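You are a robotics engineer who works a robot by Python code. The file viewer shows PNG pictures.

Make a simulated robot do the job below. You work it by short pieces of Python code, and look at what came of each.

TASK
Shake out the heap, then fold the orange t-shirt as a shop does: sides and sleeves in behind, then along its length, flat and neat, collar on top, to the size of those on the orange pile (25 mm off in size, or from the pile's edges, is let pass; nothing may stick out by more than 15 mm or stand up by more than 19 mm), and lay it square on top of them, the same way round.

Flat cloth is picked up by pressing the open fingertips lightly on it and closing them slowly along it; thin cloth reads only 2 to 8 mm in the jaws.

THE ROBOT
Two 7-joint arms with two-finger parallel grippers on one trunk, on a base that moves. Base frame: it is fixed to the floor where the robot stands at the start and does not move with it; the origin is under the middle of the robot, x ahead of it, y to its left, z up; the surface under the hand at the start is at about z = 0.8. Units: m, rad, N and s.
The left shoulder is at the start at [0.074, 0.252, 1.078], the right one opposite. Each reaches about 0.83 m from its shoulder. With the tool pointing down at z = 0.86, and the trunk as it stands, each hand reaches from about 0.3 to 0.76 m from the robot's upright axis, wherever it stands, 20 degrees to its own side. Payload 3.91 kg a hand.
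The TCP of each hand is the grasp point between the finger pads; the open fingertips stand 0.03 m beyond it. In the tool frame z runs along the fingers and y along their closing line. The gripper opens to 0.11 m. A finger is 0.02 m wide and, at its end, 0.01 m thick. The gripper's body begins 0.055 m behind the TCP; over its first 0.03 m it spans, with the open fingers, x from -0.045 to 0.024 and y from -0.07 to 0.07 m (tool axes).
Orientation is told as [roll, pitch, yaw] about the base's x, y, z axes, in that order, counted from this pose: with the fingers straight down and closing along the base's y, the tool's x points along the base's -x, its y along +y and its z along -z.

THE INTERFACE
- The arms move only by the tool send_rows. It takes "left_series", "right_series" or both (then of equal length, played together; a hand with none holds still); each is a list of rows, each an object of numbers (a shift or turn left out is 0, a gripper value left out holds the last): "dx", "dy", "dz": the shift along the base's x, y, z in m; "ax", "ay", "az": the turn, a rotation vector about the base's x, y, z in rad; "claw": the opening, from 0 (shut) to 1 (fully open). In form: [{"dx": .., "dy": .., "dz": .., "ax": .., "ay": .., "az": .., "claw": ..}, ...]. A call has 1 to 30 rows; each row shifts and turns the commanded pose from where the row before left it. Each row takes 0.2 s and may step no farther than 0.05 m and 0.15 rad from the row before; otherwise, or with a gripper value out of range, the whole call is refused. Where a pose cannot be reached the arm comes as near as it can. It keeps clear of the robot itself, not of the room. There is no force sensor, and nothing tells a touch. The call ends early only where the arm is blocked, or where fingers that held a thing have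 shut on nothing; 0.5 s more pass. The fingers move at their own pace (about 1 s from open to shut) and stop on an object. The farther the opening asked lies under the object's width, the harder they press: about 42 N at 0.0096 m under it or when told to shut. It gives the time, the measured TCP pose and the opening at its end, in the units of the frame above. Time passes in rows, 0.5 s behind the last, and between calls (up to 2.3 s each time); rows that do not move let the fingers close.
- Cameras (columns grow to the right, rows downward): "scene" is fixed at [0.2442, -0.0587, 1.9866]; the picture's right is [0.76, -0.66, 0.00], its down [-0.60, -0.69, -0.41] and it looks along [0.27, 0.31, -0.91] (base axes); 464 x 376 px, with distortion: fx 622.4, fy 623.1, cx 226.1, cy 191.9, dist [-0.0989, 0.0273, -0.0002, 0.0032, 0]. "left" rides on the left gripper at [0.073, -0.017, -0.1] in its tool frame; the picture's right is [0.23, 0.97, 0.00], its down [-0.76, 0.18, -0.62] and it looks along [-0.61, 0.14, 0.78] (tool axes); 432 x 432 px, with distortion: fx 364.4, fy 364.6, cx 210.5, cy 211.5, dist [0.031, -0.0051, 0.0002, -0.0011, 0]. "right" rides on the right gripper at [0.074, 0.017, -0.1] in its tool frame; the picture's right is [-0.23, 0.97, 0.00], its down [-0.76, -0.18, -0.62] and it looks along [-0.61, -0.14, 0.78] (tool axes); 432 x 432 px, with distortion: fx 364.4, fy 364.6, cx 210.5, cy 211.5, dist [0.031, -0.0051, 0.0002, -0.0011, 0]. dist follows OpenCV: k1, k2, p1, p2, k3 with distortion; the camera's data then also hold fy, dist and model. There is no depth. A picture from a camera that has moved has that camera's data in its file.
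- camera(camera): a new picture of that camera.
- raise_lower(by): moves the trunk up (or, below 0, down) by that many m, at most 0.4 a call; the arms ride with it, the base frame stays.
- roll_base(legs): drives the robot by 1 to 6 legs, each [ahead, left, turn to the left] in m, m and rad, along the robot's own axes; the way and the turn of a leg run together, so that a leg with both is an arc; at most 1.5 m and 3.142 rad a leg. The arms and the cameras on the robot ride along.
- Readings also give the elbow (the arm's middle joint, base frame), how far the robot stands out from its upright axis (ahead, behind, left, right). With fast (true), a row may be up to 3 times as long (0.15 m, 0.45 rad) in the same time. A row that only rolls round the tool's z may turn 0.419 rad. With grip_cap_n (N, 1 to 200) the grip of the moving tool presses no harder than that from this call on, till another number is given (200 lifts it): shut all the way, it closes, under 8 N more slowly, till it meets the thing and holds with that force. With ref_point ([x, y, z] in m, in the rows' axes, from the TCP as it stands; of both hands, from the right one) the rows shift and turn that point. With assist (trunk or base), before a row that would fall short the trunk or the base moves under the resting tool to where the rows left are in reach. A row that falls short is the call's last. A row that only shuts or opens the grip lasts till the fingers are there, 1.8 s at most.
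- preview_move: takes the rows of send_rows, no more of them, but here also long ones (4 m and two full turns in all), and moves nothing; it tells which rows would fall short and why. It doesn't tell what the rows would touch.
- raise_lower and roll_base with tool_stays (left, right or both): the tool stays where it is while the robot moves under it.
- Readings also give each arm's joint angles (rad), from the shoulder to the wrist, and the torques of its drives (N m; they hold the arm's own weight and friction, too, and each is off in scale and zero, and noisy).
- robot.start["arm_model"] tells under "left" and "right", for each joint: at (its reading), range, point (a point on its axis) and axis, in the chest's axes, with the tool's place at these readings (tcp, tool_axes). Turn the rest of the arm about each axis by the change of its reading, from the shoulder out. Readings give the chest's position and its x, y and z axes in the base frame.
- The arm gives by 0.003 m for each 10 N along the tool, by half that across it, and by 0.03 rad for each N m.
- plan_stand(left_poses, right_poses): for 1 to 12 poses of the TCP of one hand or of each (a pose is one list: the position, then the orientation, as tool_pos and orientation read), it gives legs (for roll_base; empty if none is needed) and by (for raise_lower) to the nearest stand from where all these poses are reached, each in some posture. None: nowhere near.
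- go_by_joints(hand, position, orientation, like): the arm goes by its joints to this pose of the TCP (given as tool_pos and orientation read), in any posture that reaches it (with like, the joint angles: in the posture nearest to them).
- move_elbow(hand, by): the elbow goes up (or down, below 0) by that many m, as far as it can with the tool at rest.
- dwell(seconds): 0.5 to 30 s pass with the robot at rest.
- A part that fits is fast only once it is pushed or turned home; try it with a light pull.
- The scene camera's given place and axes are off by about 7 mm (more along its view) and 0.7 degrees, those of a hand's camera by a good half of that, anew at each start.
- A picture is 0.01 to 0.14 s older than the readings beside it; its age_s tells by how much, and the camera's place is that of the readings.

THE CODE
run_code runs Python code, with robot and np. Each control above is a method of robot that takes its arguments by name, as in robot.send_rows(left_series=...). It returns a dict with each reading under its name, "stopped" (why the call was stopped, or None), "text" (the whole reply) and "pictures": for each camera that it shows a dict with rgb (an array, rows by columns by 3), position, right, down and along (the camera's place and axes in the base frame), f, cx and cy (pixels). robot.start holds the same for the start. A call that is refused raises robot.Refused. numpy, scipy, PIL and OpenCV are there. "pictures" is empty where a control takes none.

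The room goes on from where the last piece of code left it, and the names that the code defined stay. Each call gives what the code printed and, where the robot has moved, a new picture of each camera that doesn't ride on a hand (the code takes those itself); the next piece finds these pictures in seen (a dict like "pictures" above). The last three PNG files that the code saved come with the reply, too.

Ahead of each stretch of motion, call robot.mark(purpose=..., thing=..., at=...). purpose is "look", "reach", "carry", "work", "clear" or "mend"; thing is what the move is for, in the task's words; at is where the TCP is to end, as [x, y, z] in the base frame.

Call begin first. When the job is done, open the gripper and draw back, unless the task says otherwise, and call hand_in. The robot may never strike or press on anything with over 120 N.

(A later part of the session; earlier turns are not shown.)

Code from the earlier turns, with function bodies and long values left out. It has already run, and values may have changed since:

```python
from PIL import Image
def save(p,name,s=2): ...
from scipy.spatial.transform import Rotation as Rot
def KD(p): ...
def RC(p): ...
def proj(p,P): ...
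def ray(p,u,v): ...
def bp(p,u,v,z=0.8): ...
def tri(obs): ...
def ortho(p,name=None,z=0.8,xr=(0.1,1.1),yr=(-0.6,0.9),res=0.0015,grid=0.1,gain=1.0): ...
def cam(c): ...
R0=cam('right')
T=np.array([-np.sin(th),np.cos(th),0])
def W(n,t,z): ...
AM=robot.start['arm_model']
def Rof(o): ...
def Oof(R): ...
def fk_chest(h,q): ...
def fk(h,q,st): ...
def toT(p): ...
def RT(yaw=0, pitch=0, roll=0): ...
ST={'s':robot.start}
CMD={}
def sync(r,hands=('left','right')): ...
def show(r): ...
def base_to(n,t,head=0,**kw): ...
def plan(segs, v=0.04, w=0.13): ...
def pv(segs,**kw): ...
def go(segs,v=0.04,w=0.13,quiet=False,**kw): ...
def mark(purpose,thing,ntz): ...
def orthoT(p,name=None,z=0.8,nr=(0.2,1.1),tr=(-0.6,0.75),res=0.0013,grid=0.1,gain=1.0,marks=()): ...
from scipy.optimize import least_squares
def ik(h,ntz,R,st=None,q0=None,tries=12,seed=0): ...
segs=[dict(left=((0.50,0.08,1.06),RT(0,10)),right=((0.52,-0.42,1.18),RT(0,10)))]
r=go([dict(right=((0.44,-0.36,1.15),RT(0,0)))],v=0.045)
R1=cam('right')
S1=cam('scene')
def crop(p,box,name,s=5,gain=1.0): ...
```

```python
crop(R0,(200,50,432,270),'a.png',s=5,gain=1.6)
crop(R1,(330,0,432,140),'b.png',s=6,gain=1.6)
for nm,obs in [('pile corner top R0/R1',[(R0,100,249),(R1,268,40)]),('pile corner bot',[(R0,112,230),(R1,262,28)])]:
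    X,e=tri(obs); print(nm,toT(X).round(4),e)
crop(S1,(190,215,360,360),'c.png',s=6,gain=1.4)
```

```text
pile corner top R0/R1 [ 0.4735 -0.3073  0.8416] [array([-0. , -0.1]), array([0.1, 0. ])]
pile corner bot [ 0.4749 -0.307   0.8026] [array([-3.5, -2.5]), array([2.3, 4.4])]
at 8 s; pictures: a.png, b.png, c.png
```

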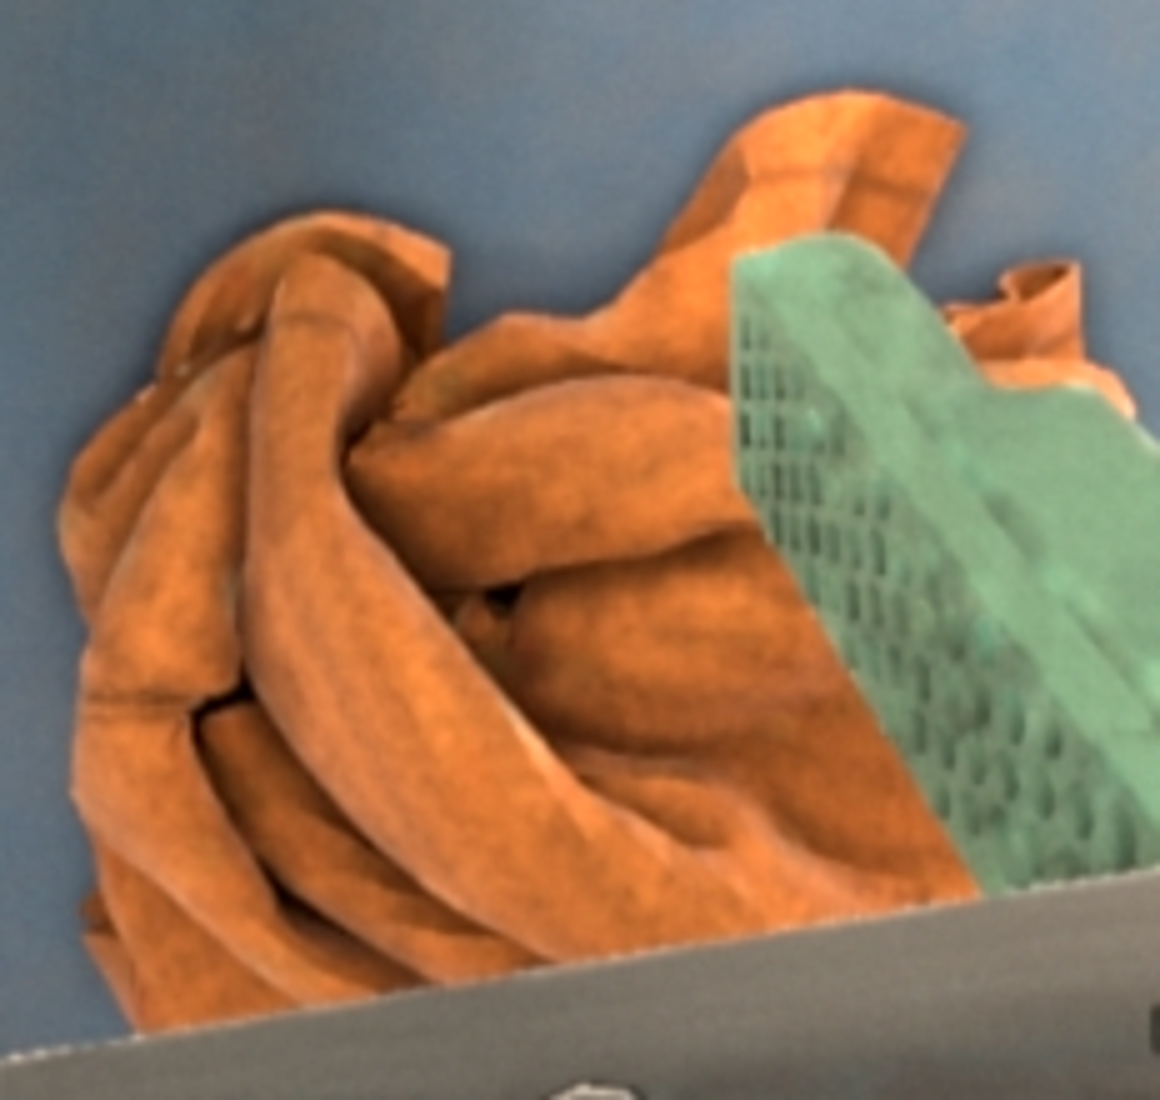

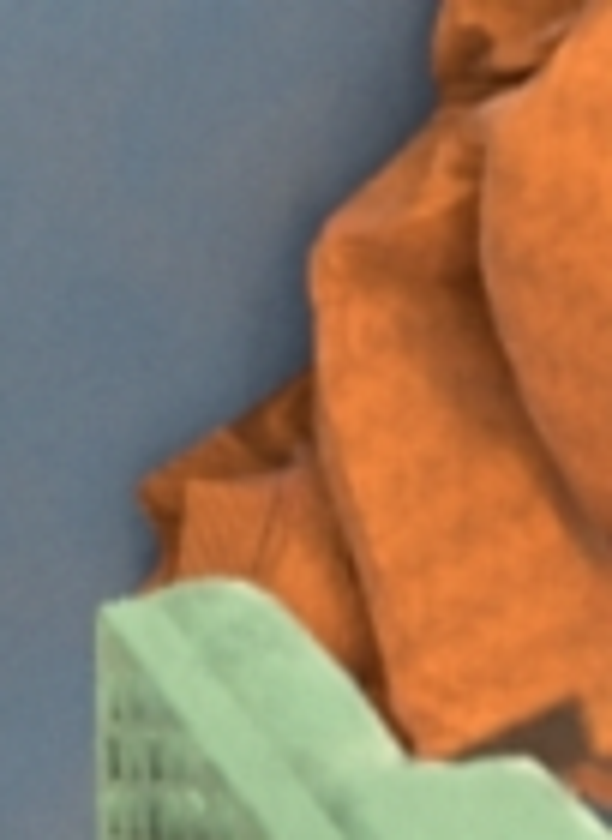

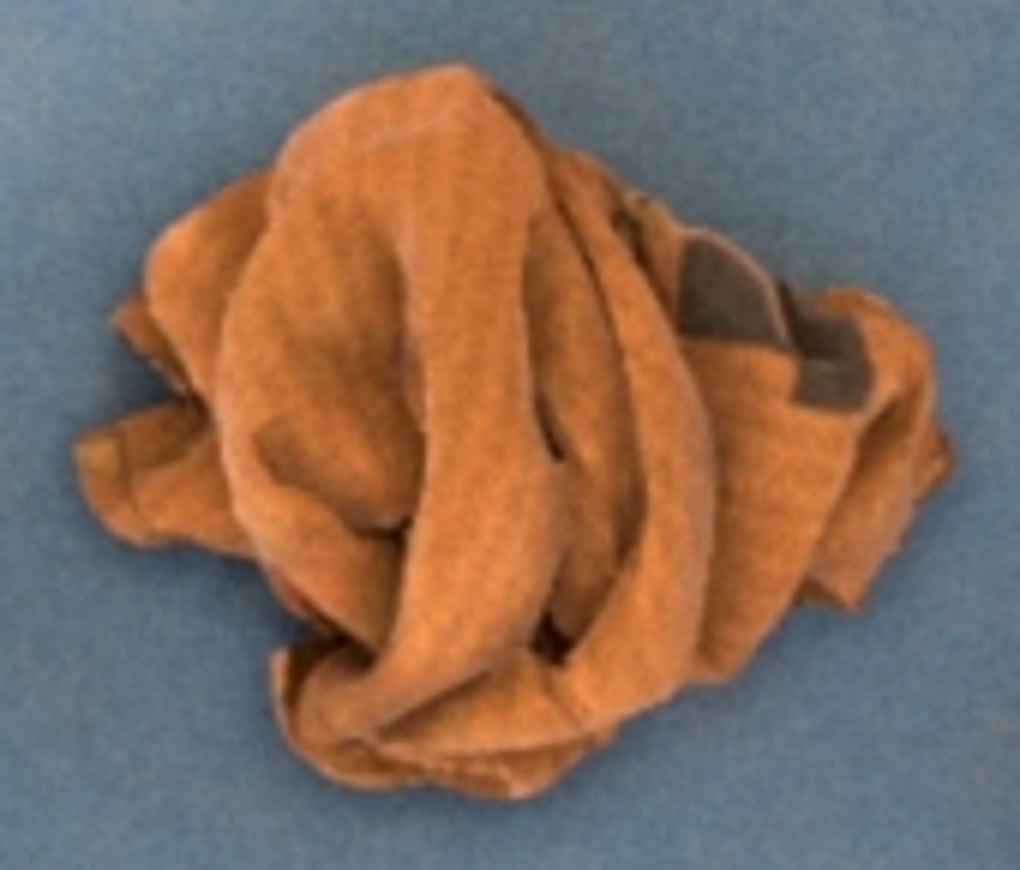

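```python
segs=[dict(right=((0.49,-0.13,0.99),RT(-50,0),0.8))]
t=pv(segs)
if 'short' not in t:
    mark('reach',"the t-shirt's shoulder",(0.49,-0.13,0.99))
    r=go(segs)
    R2=cam('right'); crop(R2,(0,0,432,300),'r.png',s=3,gain=1.4); orthoT(R2,'o2.png',z=0.83,nr=(0.35,0.75),tr=(-0.35,0.05),res=0.0004,gain=1.4,grid=0.05)
```

```text
8 rows: every row is in reach
left ntz [0.457  0.5487 1.2167] err [-1.7 -1.   2.4] rpy [-0.3  0.1 -0.1] w 0.11 q [ 0.16  2.1   0.33  1.99  2.14 -1.54  0.53] elb [0.18 0.68 1.4 ]
right ntz [ 0.4889 -0.1296  0.9913] err [-1.1  0.4  1.3] rpy [ -0.2  -0.2 -50. ] w 0.088 q [ 1.66  1.07 -1.52  2.13  1.44 -1.53  1.93] elb [ 0.31 -0.38  1.2 ]
t 10.1 base [0.104 0.148] -0.2 chest [0.112 0.148 1.234] stopped None
at 10 s; pictures: scene, r.png, o2.png
```

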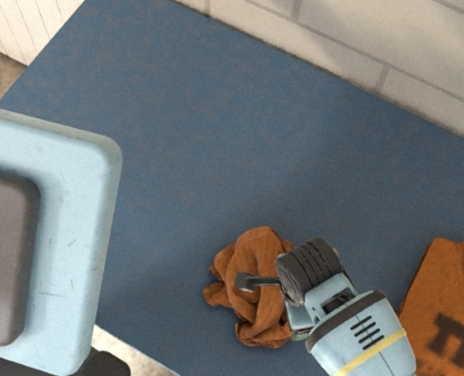

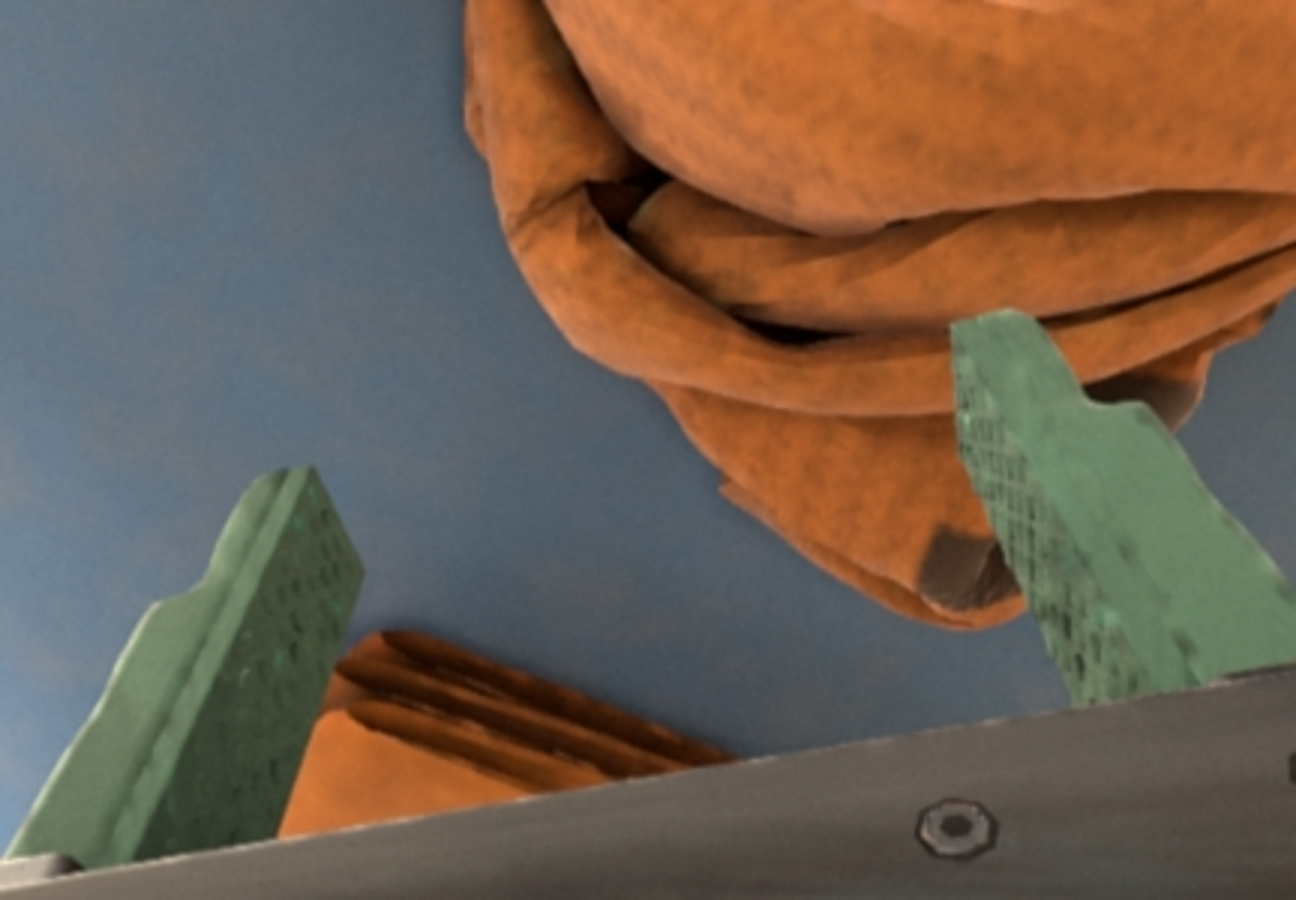

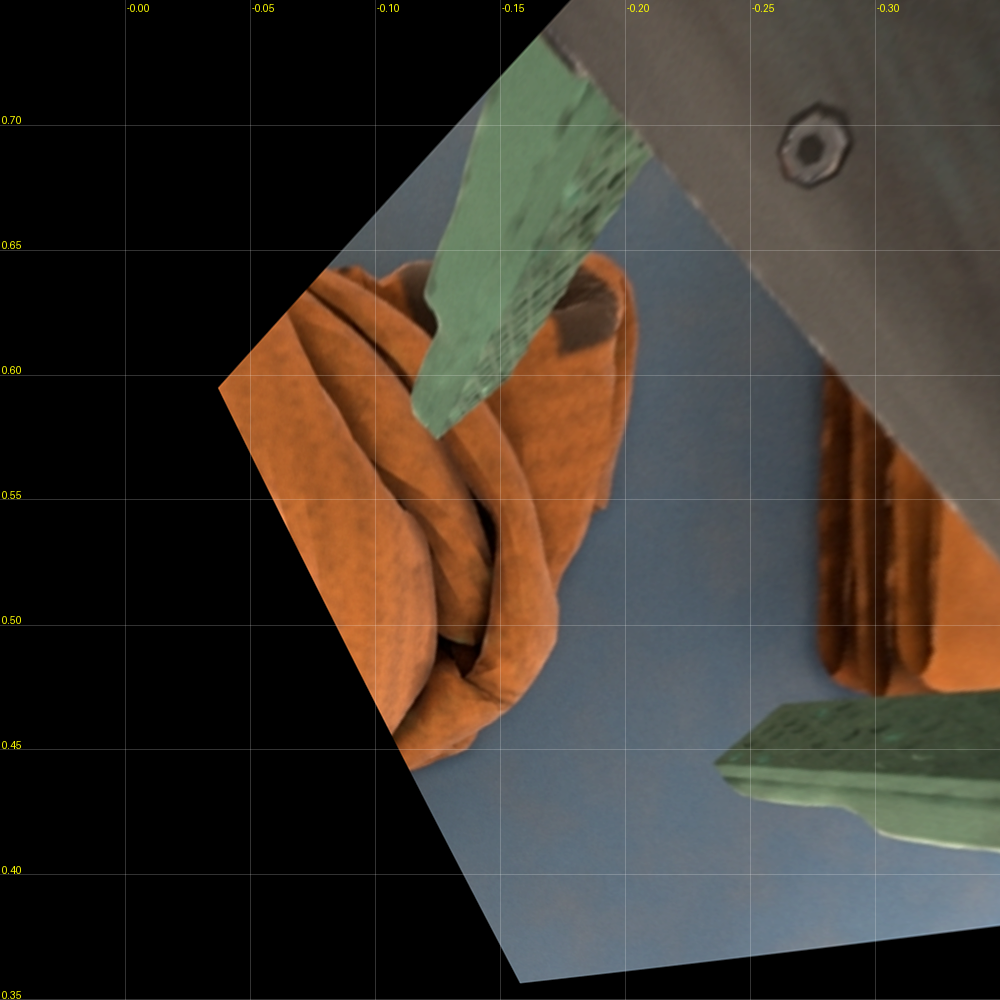

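```python
for nm,obs in [('seam inner',[(R0,238.5,192),(R2,196.3,61.5)]),('seam inner+scene',[(R0,238.5,192),(R2,196.3,61.5),(S1,190+555/6,215+665/6)]),
  ('print corner',[(R2,917/3,590/3),(S1,190+865/6,215+410/6)]),('print corner2',[(R2,940/3,522/3),(S1,190+793/6,215+400/6)]),
  ('collar corner',[(R2,722/3,485/3),(R1,330+185/6,480/6)]),
  ('hem corner',[(R0,200+968/5,50+128/5),(S1,190+75/6,215+440/6)]),
  ('pile top corner',[(R0,100,249),(R1,268,40),(R2,325/3,712/3)])]:
    X,e=tri(obs); print(nm,toT(X).round(4),e)
# table edge height: edge line in R0 and in the scene camera
for z in [0.78,0.79,0.8,0.81]:
    print(z,[toT(bp(R0,u,v,z))[:2].round(4) for u,v in [(0,133),(166,0)]],[toT(bp(S1,u,v,z))[:2].round(4) for u,v in [(97,324),(178,375)]])
```

```text
seam inner [ 0.4774 -0.1261  0.861 ] [array([-0.4,  0.3]), array([ 0.3, -0.7])]
seam inner+scene [ 0.4689 -0.1178  0.8786] [array([4. , 1.1]), array([ -8.1, -12.3]), array([ 4. , -0.5])]
print corner [ 0.5728 -0.159   0.901 ] [array([0.4, 0. ]), array([-0. ,  0.1])]
print corner2 [ 0.5619 -0.1389  0.9096] [array([1.2, 0.1]), array([-0. ,  0.3])]
collar corner [ 0.5539 -0.2013  0.8069] [array([-1.4, -1.1]), array([0. , 1.4])]
hem corner [0.4706 0.0484 0.8155] [array([11.1, -7.4]), array([4.7, 1.7])]
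pile top corner [ 0.4734 -0.3075  0.843 ] [array([-0.5,  0.8]), array([0. , 0.4]), array([-0.1, -1.5])]
0.78 [array([ 0.3224, -0.3294]), array([ 0.3185, -0.1012])] [array([0.313 , 0.2087]), array([0.3074, 0.0205])]
0.79 [array([ 0.3216, -0.3214]), array([ 0.3178, -0.0995])] [array([0.3121, 0.2058]), array([0.3065, 0.0191])]
0.8 [array([ 0.3208, -0.3134]), array([ 0.3171, -0.0977])] [array([0.3112, 0.2029]), array([0.3057, 0.0178])]
0.81 [array([ 0.32  , -0.3053]), array([ 0.3164, -0.096 ])] [array([0.3104, 0.2   ]), array([0.3049, 0.0165])]
at 10 s; pictures: none, as the robot has not moved
```

```python
mark('reach',"the t-shirt's shoulder",(0.471,-0.142,0.863))
r=go([dict(right=((0.471,-0.142,0.92),RT(-47,0),0.42)),dict(right=((0.471,-0.142,0.863),None,0.42),v=0.025)])
R3=cam('right')
r=go([dict(right=(None,None,(0.42,0.0)),n=4),dict(right=(None,None,0.0),n=1)])
R4=cam('right')
Image.fromarray(np.hstack([R3['rgb'],R4['rgb']])).resize((1728,864),Image.BICUBIC).save('r.png')
```

```text
left ntz [0.4576 0.549  1.2163] err [-1.2 -0.6  2. ] rpy [-0.3  0.2 -0.1] w 0.11 q [ 0.16  2.1   0.33  1.99  2.14 -1.54  0.53] elb [0.18 0.68 1.4 ]
right ntz [ 0.4705 -0.1415  0.8637] err [-0.5  0.5  0.7] rpy [ -0.3   0.  -46.9] w 0.0466 q [ 1.43  1.06 -1.66  2.05  1.18 -1.29  1.87] elb [ 0.3  -0.38  1.15]
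t 11.6 base [0.104 0.148] -0.2 chest [0.113 0.148 1.234] stopped None
left ntz [0.4576 0.5493 1.2163] err [-1.2 -0.3  2. ] rpy [-0.3  0.2 -0.1] w 0.11 q [ 0.16  2.1   0.33  1.99  2.14 -1.54  0.53] elb [0.18 0.68 1.4 ]
right ntz [ 0.4703 -0.1413  0.8647] err [-0.7  0.7  1.7] rpy [ -0.2  -0.1 -46.9] w 0.0037 q [ 1.43  1.06 -1.66  2.05  1.18 -1.29  1.87] elb [ 0.3  -0.38  1.15]
t 14.2 base [0.104 0.148] -0.2 chest [0.113 0.149 1.234] stopped None
at 14 s; pictures: scene, r.png
```

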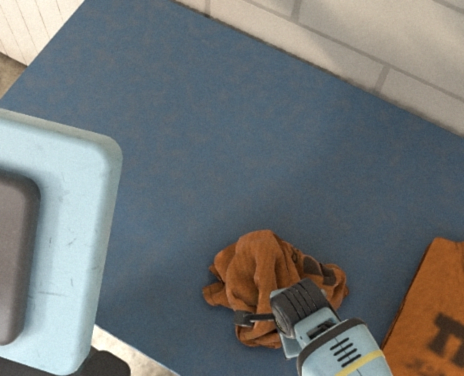

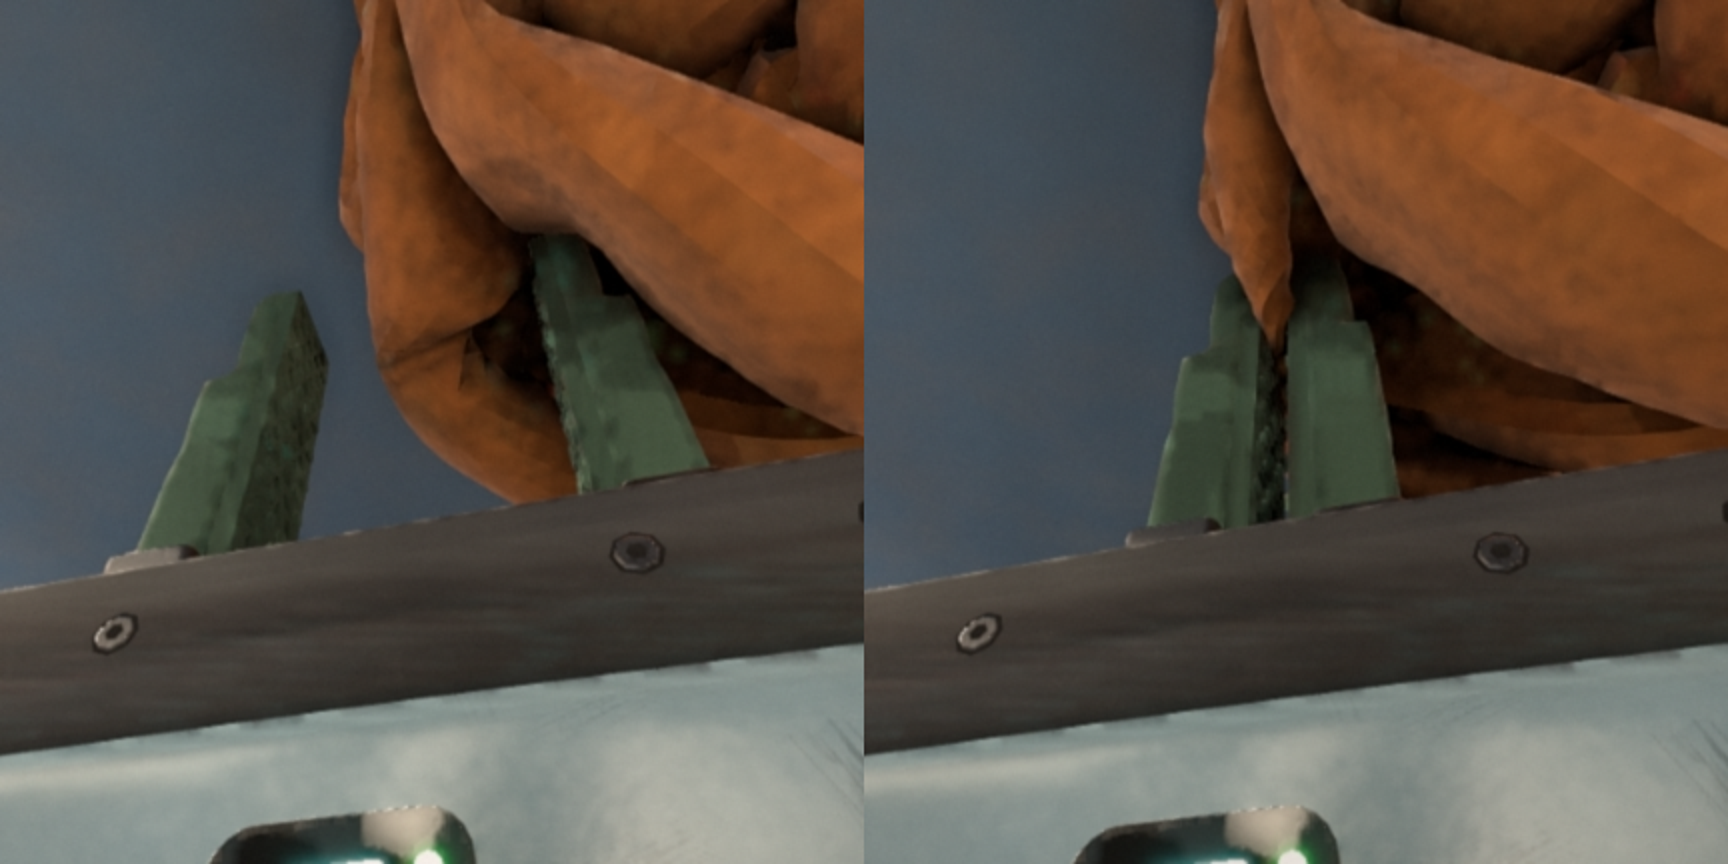

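```python
mark('work',"the heap",(0.50,-0.20,1.04))
r=go([dict(right=((0.50,-0.20,1.04),RT(0,0),0.0))],v=0.03)
g=((0.47,0.09,0.99),RT(-50,0))
sol=ik('left',*g); [print(o) for o in sol]
S=cam('scene'); crop(S,(170,170,400,376),'s.png',s=5,gain=1.3)
```

```text
left ntz [0.4574 0.5493 1.2162] err [-1.3 -0.4  1.9] rpy [-0.3  0.2 -0.1] w 0.11 q [ 0.16  2.1   0.33  1.99  2.14 -1.54  0.53] elb [0.18 0.68 1.4 ]
right ntz [ 0.4989 -0.1997  1.0417] err [-1.1  0.3  1.7] rpy [-0.2 -0.2 -0. ] w 0.0037 q [ 1.76  1.23 -1.48  2.07  1.56 -1.6   0.84] elb [ 0.27 -0.41  1.22]
t 16.1 base [0.104 0.148] -0.2 chest [0.113 0.149 1.234] stopped None
(np.float64(0.48), array([ 1.84,  0.08, -1.73,  1.73,  1.56, -1.41,  0.79]), array([0.47, 0.39, 1.23]))
(np.float64(0.47), array([ 1.88,  0.07, -1.77,  1.73, -1.55,  1.37, -2.35]), array([0.47, 0.39, 1.24]))
at 17 s; pictures: scene, s.png
```

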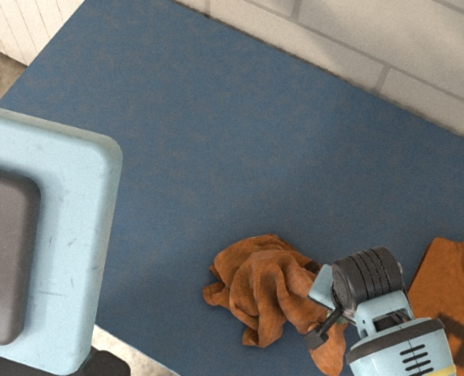

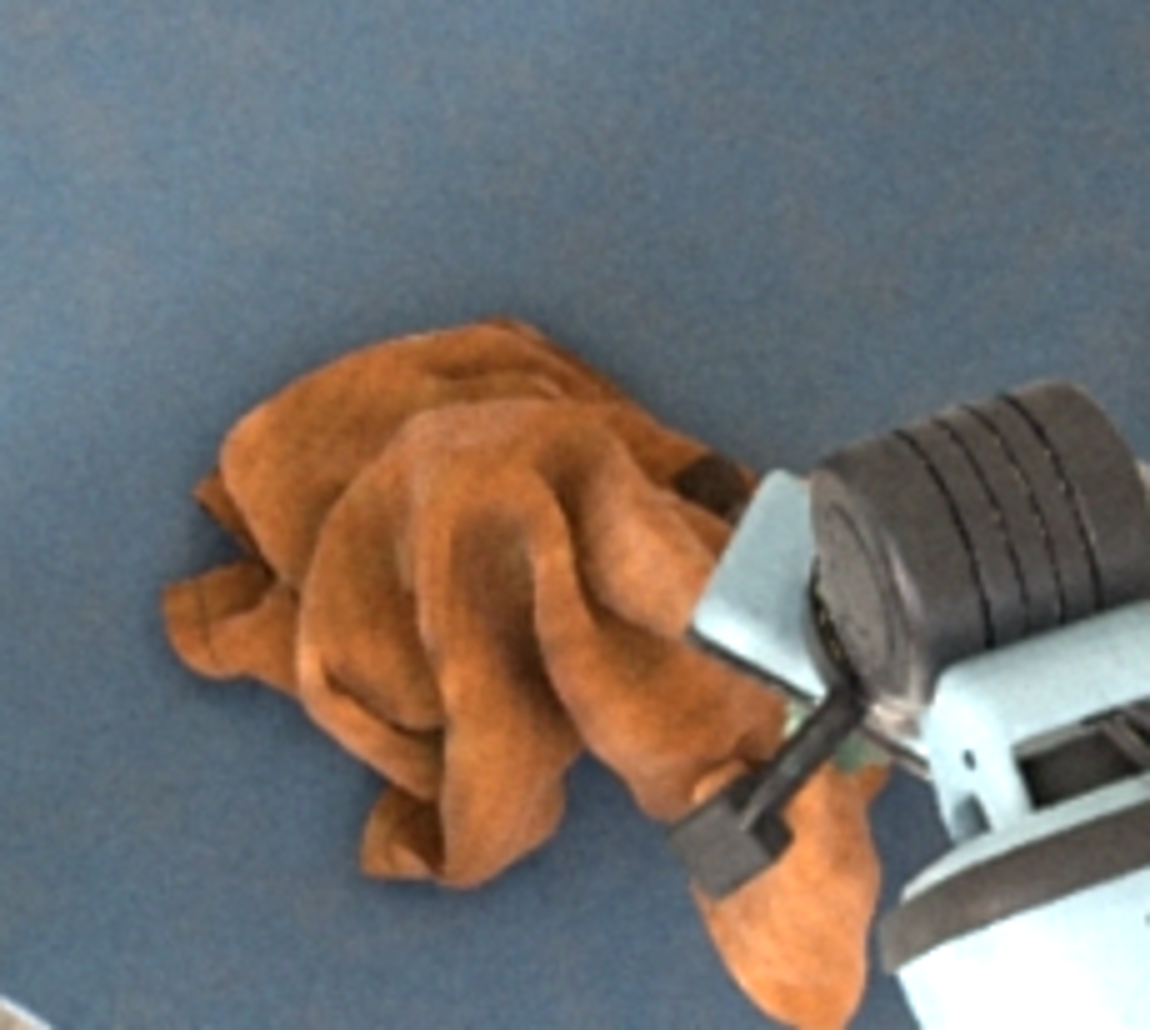

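```python
def gj(h,ntz,R,like=None):
    kw={} if like is None else dict(like=[float(x) for x in like])
    r=robot.go_by_joints(hand=h,position=[float(x) for x in W(*ntz)],orientation=[float(x) for x in Oof(R)],**kw)
    CMD[h]=[W(*ntz),R]; show(r); return r
g=((0.46,0.06,1.0),RT(-65,0))
mark('reach',"the t-shirt's hem corner",g[0])
r=gj('left',*g,like=[1.84,0.05,-1.73,1.7,1.56,-1.41,0.55])
L1=cam('left'); crop(L1,(0,0,432,320),'l.png',s=3,gain=1.1); orthoT(L1,'o2.png',z=0.82,nr=(0.3,0.7),tr=(-0.25,0.15),res=0.0004,gain=1.1,grid=0.05)
```

```text
left ntz [0.4602 0.0596 0.9995] err [ 0.2 -0.4 -0.5] rpy [  0.    0.1 -64.8] w 0.11 q [ 1.81 -0.01 -1.67  1.67  1.54 -1.48  0.55] elb [0.46 0.37 1.22]
right ntz [ 0.4993 -0.1993  1.0415] err [-0.7  0.7  1.5] rpy [-0.2 -0.2 -0.1] w 0.0037 q [ 1.76  1.22 -1.48  2.07  1.56 -1.6   0.84] elb [ 0.27 -0.41  1.22]
t 21.8 base [0.104 0.148] -0.2 chest [0.112 0.149 1.234] stopped None
at 22 s; pictures: scene, l.png, o2.png
```

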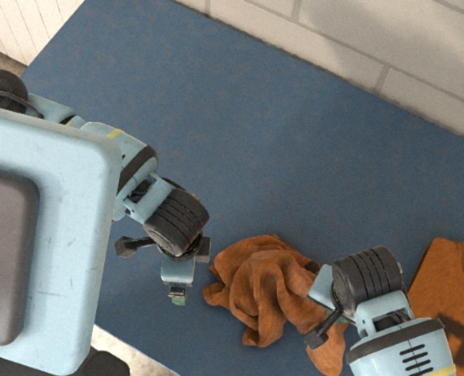

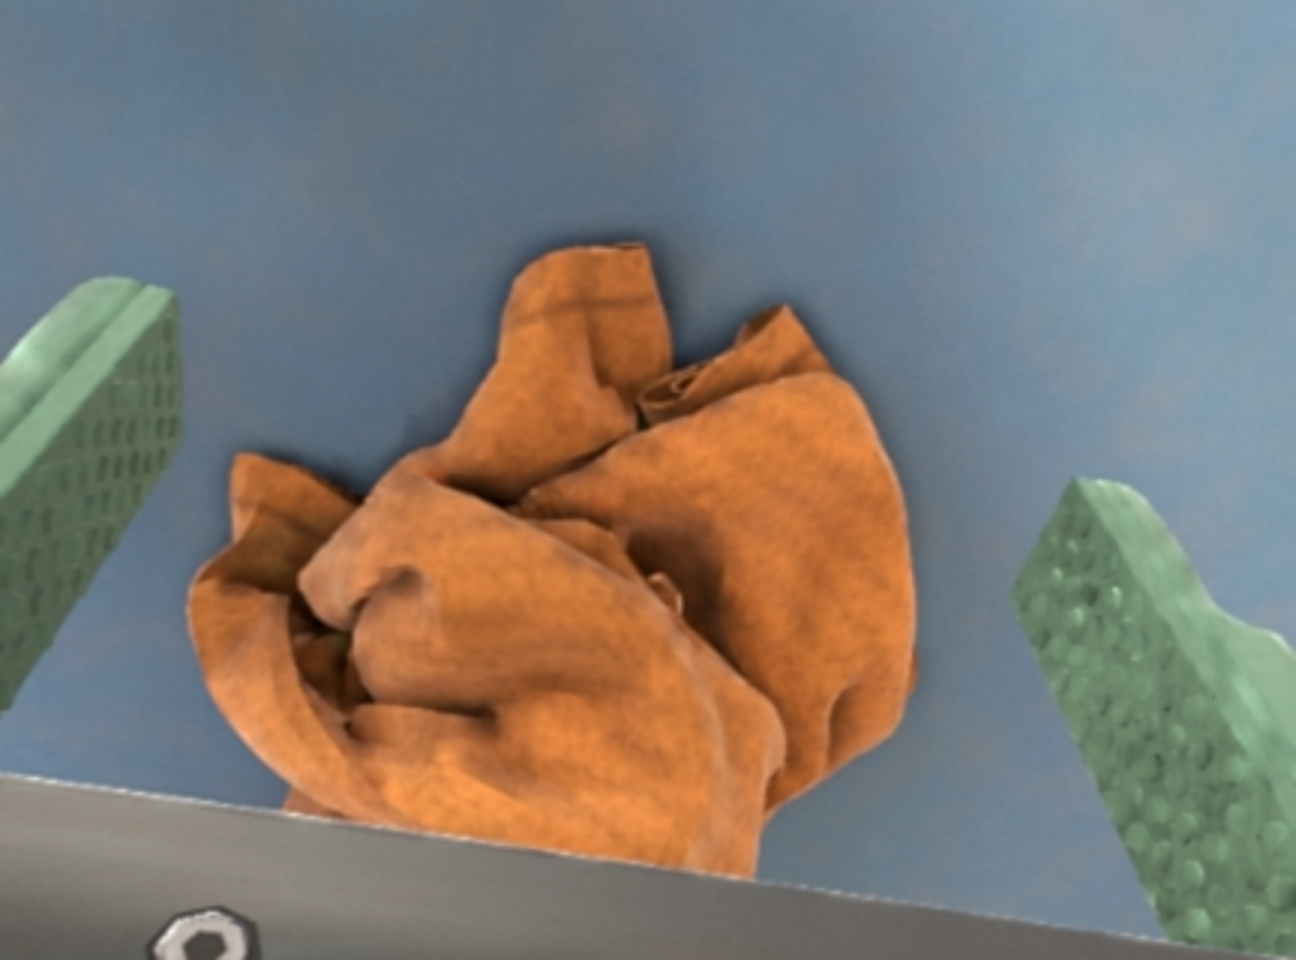

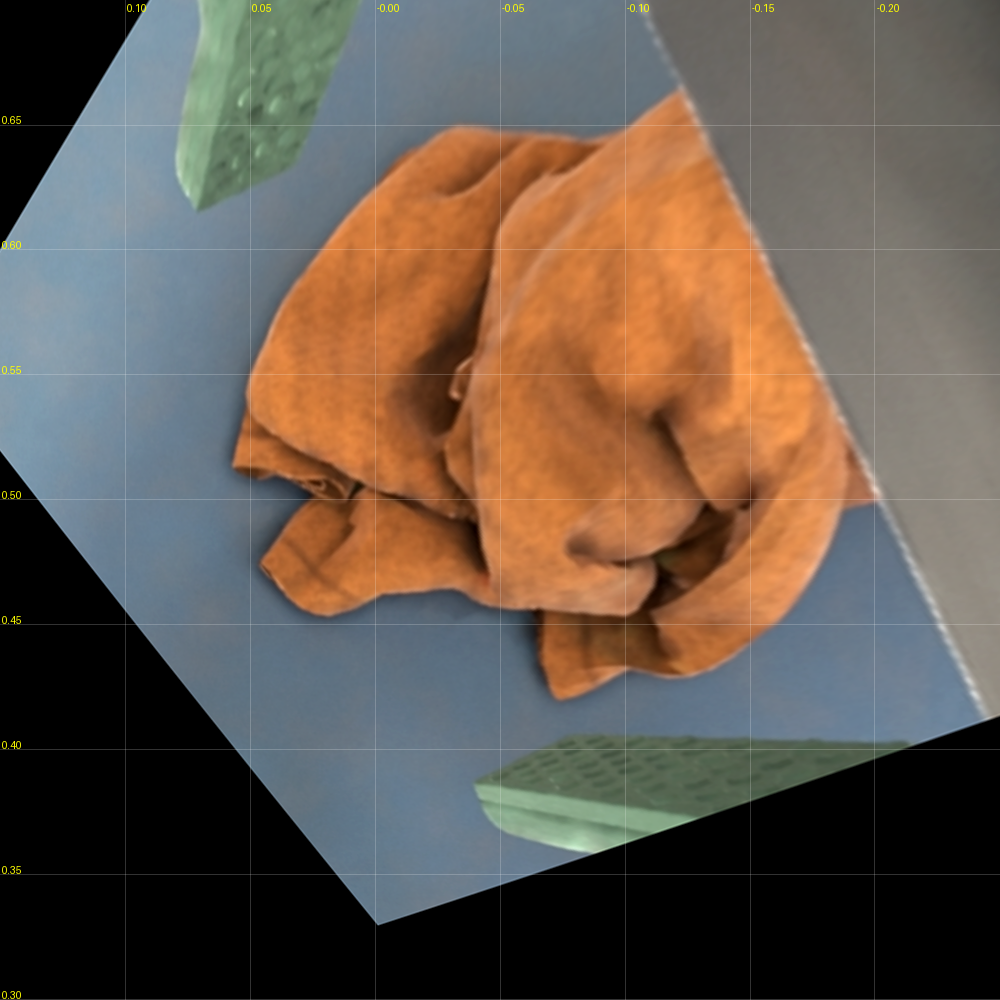

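```python
S2=cam('scene')
for nm,obs in [('corner',[(L1,79,151),(R0,290,100)]),('cornerS',[(L1,79,151),(S2,170+362/5,170+875/5)]),('tab',[(L1,645/3,244/3),(R0,200+968/5,50+128/5)]),('tab3',[(L1,785/3,305/3),(R0,200+1080/5,50+262/5)])]:
    X,e=tri(obs); print(nm,toT(X).round(4),e)
crop(L1,(40,120,160,260),'l.png',s=7,gain=1.3)
for z in [0.8,0.81,0.82,0.83]: print(z,toT(bp(L1,79,151,z)).round(3),toT(bp(L1,120,166,z)).round(3),toT(bp(L1,78,180,z)).round(3))
pv([dict(left=((0.435,-0.08,0.90),RT(-90,0))),dict(left=((0.435,-0.08,0.835),RT(-90,0)))])
```

```text
corner [ 0.4202 -0.0453  0.8617] [array([0.6, 1.4]), array([ 0.1, -1.4])]
cornerS [ 0.4142 -0.0634  0.8313] [array([-5.9, -5.6]), array([ 2.1, -2.7])]
tab [0.4791 0.0418 0.8019] [array([0.1, 0.1]), array([ 0. , -0.1])]
tab3 [0.5204 0.0531 0.7983] [array([-0.5, -1.7]), array([-0.2,  1.6])]
0.8 [ 0.421 -0.087  0.8  ] [ 0.459 -0.077  0.8  ] [ 0.435 -0.117  0.8  ]
0.81 [ 0.421 -0.08   0.81 ] [ 0.457 -0.071  0.81 ] [ 0.434 -0.109  0.81 ]
0.82 [ 0.421 -0.073  0.82 ] [ 0.456 -0.064  0.82 ] [ 0.433 -0.101  0.82 ]
0.83 [ 0.42  -0.066  0.83 ] [ 0.454 -0.058  0.83 ] [ 0.432 -0.093  0.83 ]
7 rows: left hand would fall short: row 4, 5 (row 4: the arm would meet the robot's body; short by 0.022 m and 0.052 rad; no clear posture reaches the last pose from here; it does with the base -0.071 m ahead and -0.071 to the left; it does with the tool turned by [-0.227, -0.471, 0.0] rad about the base axes; with assist the robot looks for a place from which the rows are in reach)
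at 23 s; pictures: scene, l.png
```

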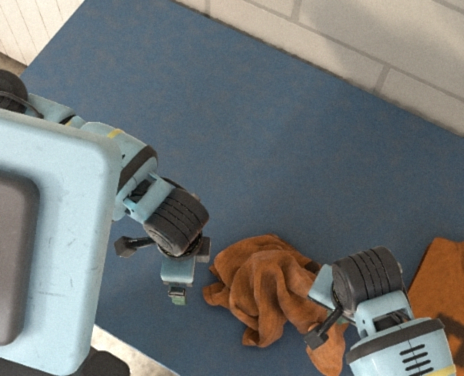

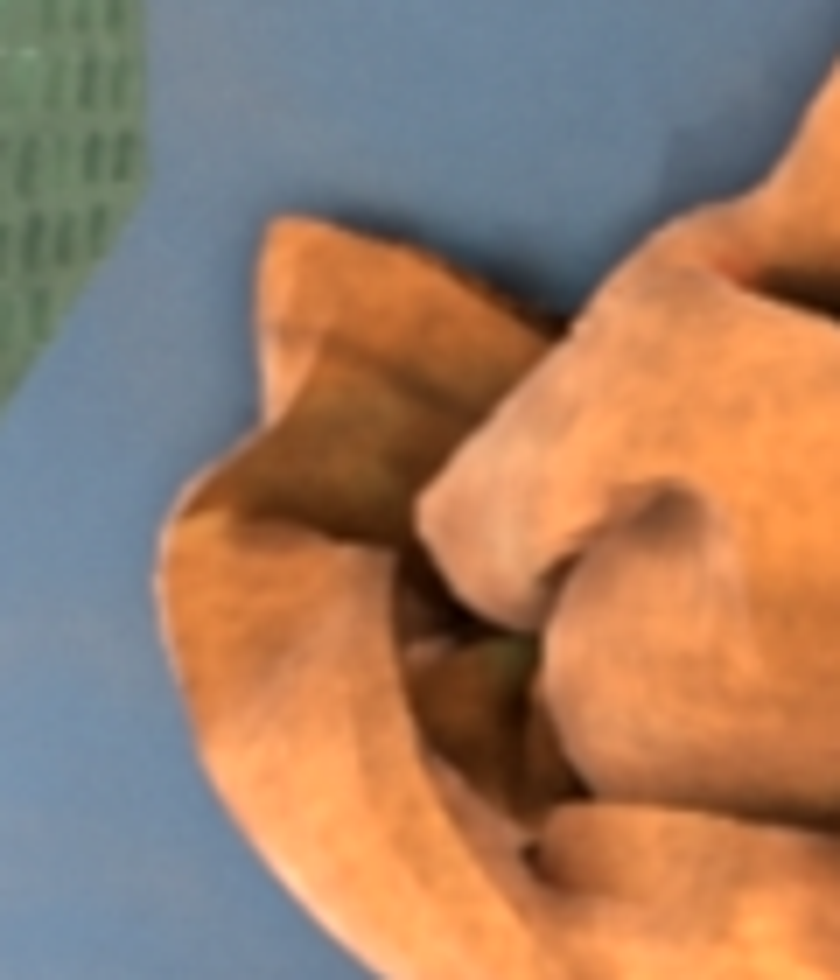

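```python
def tipTCP(tip,R,d=0.03):  # TCP (ntz) such that the fingertips' middle is at tip
    return tuple(np.array(tip)-d*toT(R[:,2]))
Rg=RT(-90,-25)
tip=(0.428,-0.075,0.818)
p=tipTCP(tip,Rg); print(p)
pv([dict(left=(tipTCP(tip,Rg,0.09),Rg)),dict(left=(p,Rg))])
# lift poses: closing in the n-z plane, fingers leaning forward
def RH(side,lean,inward=0):
    # side: 'left' -> yaw -90, 'right' -> yaw +90; lean: fingers lean toward +n (deg); inward: fingers lean to the other hand
    R=RT(-90 if side=='left' else 90,-inward)
    return Rot.from_rotvec(-np.radians(lean)*T).as_matrix()@R
for lean in [30,60,80]:
  for z in [1.3,1.5]:
    for h,t in [('left',0.38),('right',-0.08)]:
        print(lean,z,h,ik(h,(0.6,t,z),RH(h,lean,10),tries=8)[:2])
```

```text
(np.float64(0.428), np.float64(-0.06232145214777901), np.float64(0.8451892336110994))
7 rows: every row is in reach
30 1.3 left [(np.float64(0.49), array([ 2.29,  0.89, -1.45,  1.82, -1.48,  1.51,  2.5 ]), array([0.34, 0.64, 1.34])), (np.float64(0.46), array([ 2.25,  0.89, -1.39,  1.82,  1.64, -1.54, -0.64]), array([0.34, 0.64, 1.33]))]
30 1.3 right [(np.float64(0.5), array([ 2.29,  0.88, -1.45,  1.81, -1.48,  1.51,  2.5 ]), array([ 0.34, -0.34,  1.34])), (np.float64(0.47), array([ 2.25,  0.87, -1.4 ,  1.81,  1.64, -1.54, -0.64]), array([ 0.34, -0.34,  1.33]))]
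30 1.5 left [(np.float64(0.23), array([ 2.65,  0.57, -1.51,  1.14, -1.28,  1.78,  2.21]), array([0.33, 0.55, 1.45])), (np.float64(0.19), array([ 2.61,  0.56, -1.42,  1.14,  1.8 , -1.82, -0.92]), array([0.34, 0.55, 1.44]))]
30 1.5 right [(np.float64(0.23), array([ 2.65,  0.55, -1.51,  1.13, -1.28,  1.77,  2.21]), array([ 0.33, -0.25,  1.45])), (np.float64(0.19), array([ 2.61,  0.55, -1.42,  1.13,  1.8 , -1.81, -0.92]), array([ 0.34, -0.25,  1.44]))]
60 1.3 left [(np.float64(0.32), array([ 2.01,  1.04, -1.21,  2.19,  1.08, -1.33, -0.49]), array([0.32, 0.67, 1.27])), (np.float64(0.32), array([ 1.85,  1.  , -1.01,  2.19, -2.09,  1.42,  2.61]), array([0.34, 0.67, 1.25]))]
60 1.3 right [(np.float64(0.33), array([ 2.02,  1.02, -1.21,  2.19,  1.08, -1.33, -0.48]), array([ 0.32, -0.37,  1.28])), (np.float64(0.33), array([ 1.85,  0.98, -1.01,  2.19, -2.1 ,  1.42,  2.61]), array([ 0.34, -0.37,  1.25]))]
60 1.5 left [(np.float64(0.46), array([ 2.42,  0.78, -1.17,  1.66, -1.76,  1.54,  2.38]), array([0.34, 0.61, 1.38])), (np.float64(0.45), array([ 2.4 ,  0.78, -1.15,  1.66,  1.37, -1.55, -0.76]), array([0.34, 0.61, 1.38]))]
60 1.5 right [(np.float64(0.47), array([ 2.42,  0.77, -1.17,  1.66, -1.77,  1.54,  2.38]), array([ 0.34, -0.32,  1.38])), (np.float64(0.46), array([ 2.4 ,  0.76, -1.15,  1.66,  1.37, -1.55, -0.76]), array([ 0.34, -0.31,  1.38]))]
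80 1.3 left [(np.float64(0.16), array([ 1.75,  1.1 , -1.09,  2.35,  0.6 , -1.21, -0.38]), array([0.31, 0.68, 1.23])), (np.float64(0.16), array([-0.35,  2.11,  0.86,  2.35,  0.52, -0.92,  0.12]), array([0.26, 0.67, 1.37]))]
80 1.3 right [(np.float64(0.16), array([ 1.76,  1.08, -1.1 ,  2.35,  0.59, -1.21, -0.38]), array([ 0.31, -0.38,  1.23])), (np.float64(0.16), array([-0.36,  2.12,  0.88,  2.35,  0.52, -0.93,  0.13]), array([ 0.26, -0.38,  1.38]))]
80 1.5 left [(np.float64(0.59), array([ 2.21,  0.86, -1.01,  1.93,  1.03, -1.38, -0.69]), array([0.35, 0.64, 1.33])), (np.float64(0.35), array([-0.3 ,  2.21,  1.32,  1.93, -1.92,  1.  ,  2.65]), array([0.26, 0.65, 1.41]))]
80 1.5 right [(np.float64(0.59), array([ 2.21,  0.85, -1.01,  1.92,  1.02, -1.38, -0.68]), array([ 0.35, -0.34,  1.33])), (np.float64(0.34), array([-0.31,  2.22,  1.33,  1.92, -1.93,  1.  ,  2.66]), array([ 0.26, -0.35,  1.42]))]
at 23 s; pictures: scene
```

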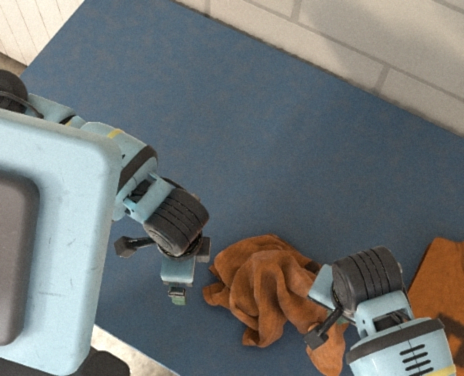

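```python
mark('reach',"the t-shirt's hem corner",p)
r=go([dict(left=(tipTCP(tip,Rg,0.085),Rg,0.38))])
L2=cam('left'); crop(L2,(0,0,432,320),'l.png',s=3,gain=1.1)
```

```text
left ntz [ 0.4284 -0.0391  0.8955] err [0.4 0.  0.5] rpy [ -0.1 -25.  -90.2] w 0.0414 q [ 1.54 -0.08 -1.78  1.58  1.2  -0.97  0.18] elb [0.45 0.34 1.13]
right ntz [ 0.4992 -0.1996  1.0418] err [-0.8  0.4  1.8] rpy [-0.2 -0.2 -0.2] w 0.0037 q [ 1.76  1.23 -1.48  2.07  1.56 -1.61  0.84] elb [ 0.27 -0.41  1.22]
t 24.1 base [0.104 0.148] -0.2 chest [0.113 0.148 1.233] stopped None
at 24 s; pictures: scene, l.png
```

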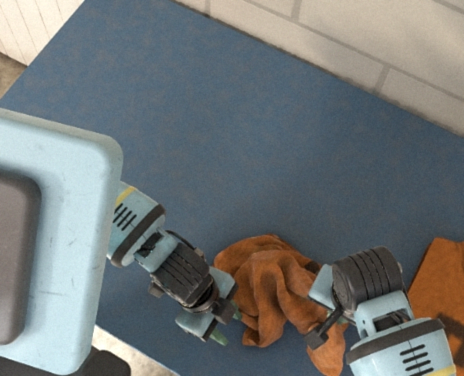

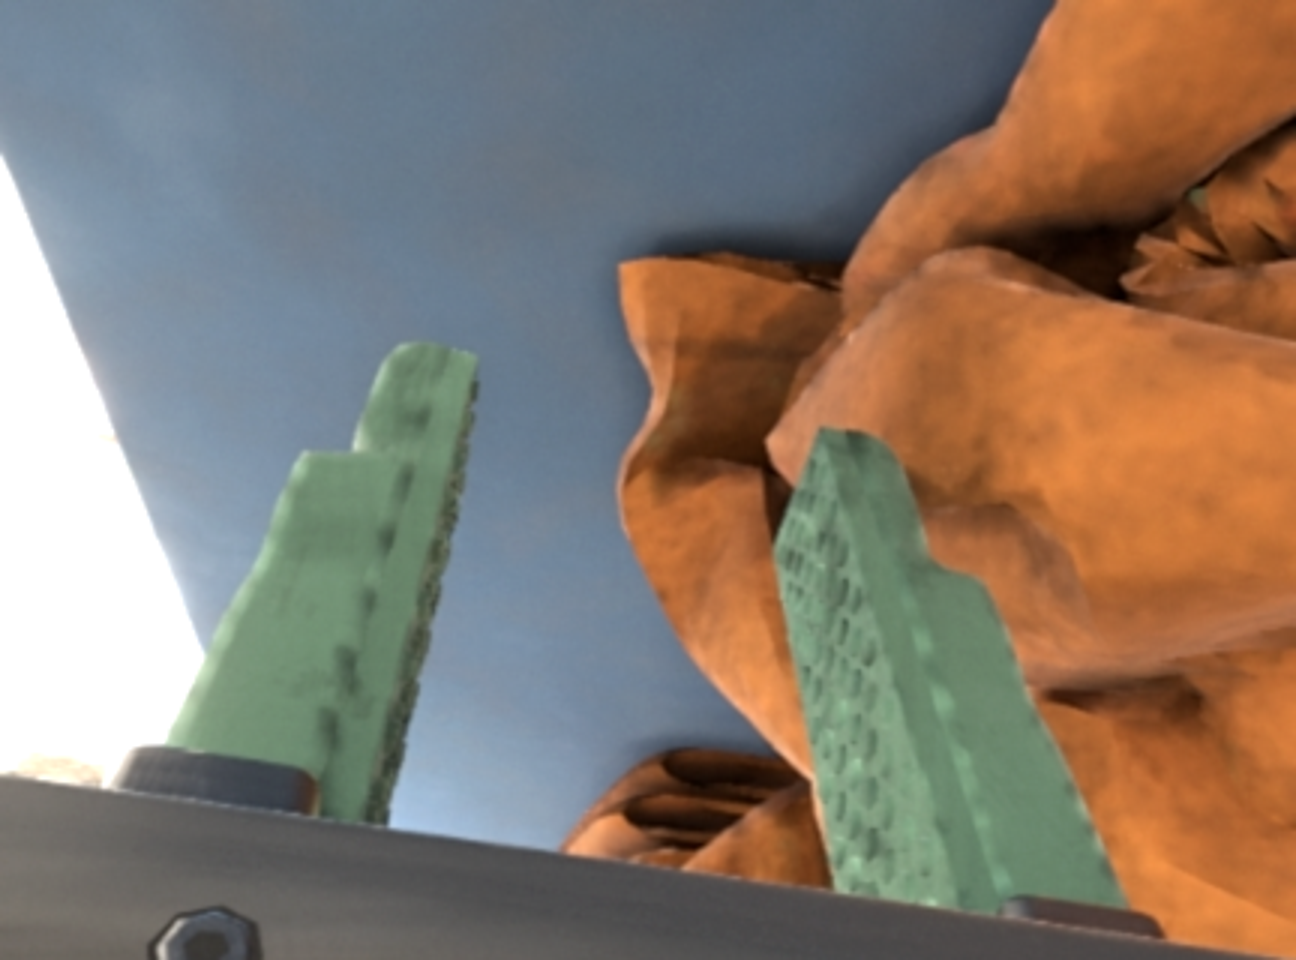

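```python
for nm,obs in [('corner',[(L1,79,151),(L2,620/3,264/3)]),('kink',[(L1,40+165/7,120+520/7),(L2,628/3,462/3)]),('bulge',[(L1,40+420/7,120+510/7),(L2,768/3,442/3)])]:
    X,e=tri(obs); print(nm,toT(X).round(4),e)
```

```text
corner [ 0.4236 -0.092   0.7912] [array([2.5, 0.8]), array([-3.8,  0. ])]
kink [ 0.4339 -0.1323  0.8092] [array([4., 1.]), array([-5.4,  0.3])]
bulge [ 0.4573 -0.0975  0.8234] [array([3. , 0.2]), array([-4.5,  0.9])]
at 24 s; pictures: none, as the robot has not moved
```

```python
tip=(0.426,-0.096,0.805); p=tipTCP(tip,Rg)
mark('reach',"the t-shirt's hem corner",p)
r=go([dict(left=(p,Rg,0.38),v=0.02),dict(left=(None,None,(0.38,0.0)),n=5)])
L3=cam('left'); crop(L3,(0,0,432,320),'l.png',s=2,gain=1.1); print(r['left_joint torques'])
```

```text
left ntz [ 0.4269 -0.0843  0.8366] err [ 0.9 -1.   4.4] rpy [  0.5 -25.5 -90.2] w 0.0 q [ 1.42 -0.24 -1.84  1.31  1.17 -0.87  0.1 ] elb [0.42 0.29 1.09]
right ntz [ 0.4991 -0.199   1.0419] err [-0.9  1.   1.9] rpy [-0.2 -0.2 -0.2] w 0.0037 q [ 1.76  1.23 -1.48  2.07  1.56 -1.6   0.84] elb [ 0.27 -0.41  1.22]
t 31.9 base [0.104 0.148] -0.2 chest [0.112 0.149 1.234] stopped None
[10.98, -4.43, 3.87, 2.22, 0.37, -0.26, 0.01]
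at 32 s; pictures: scene, l.png
```

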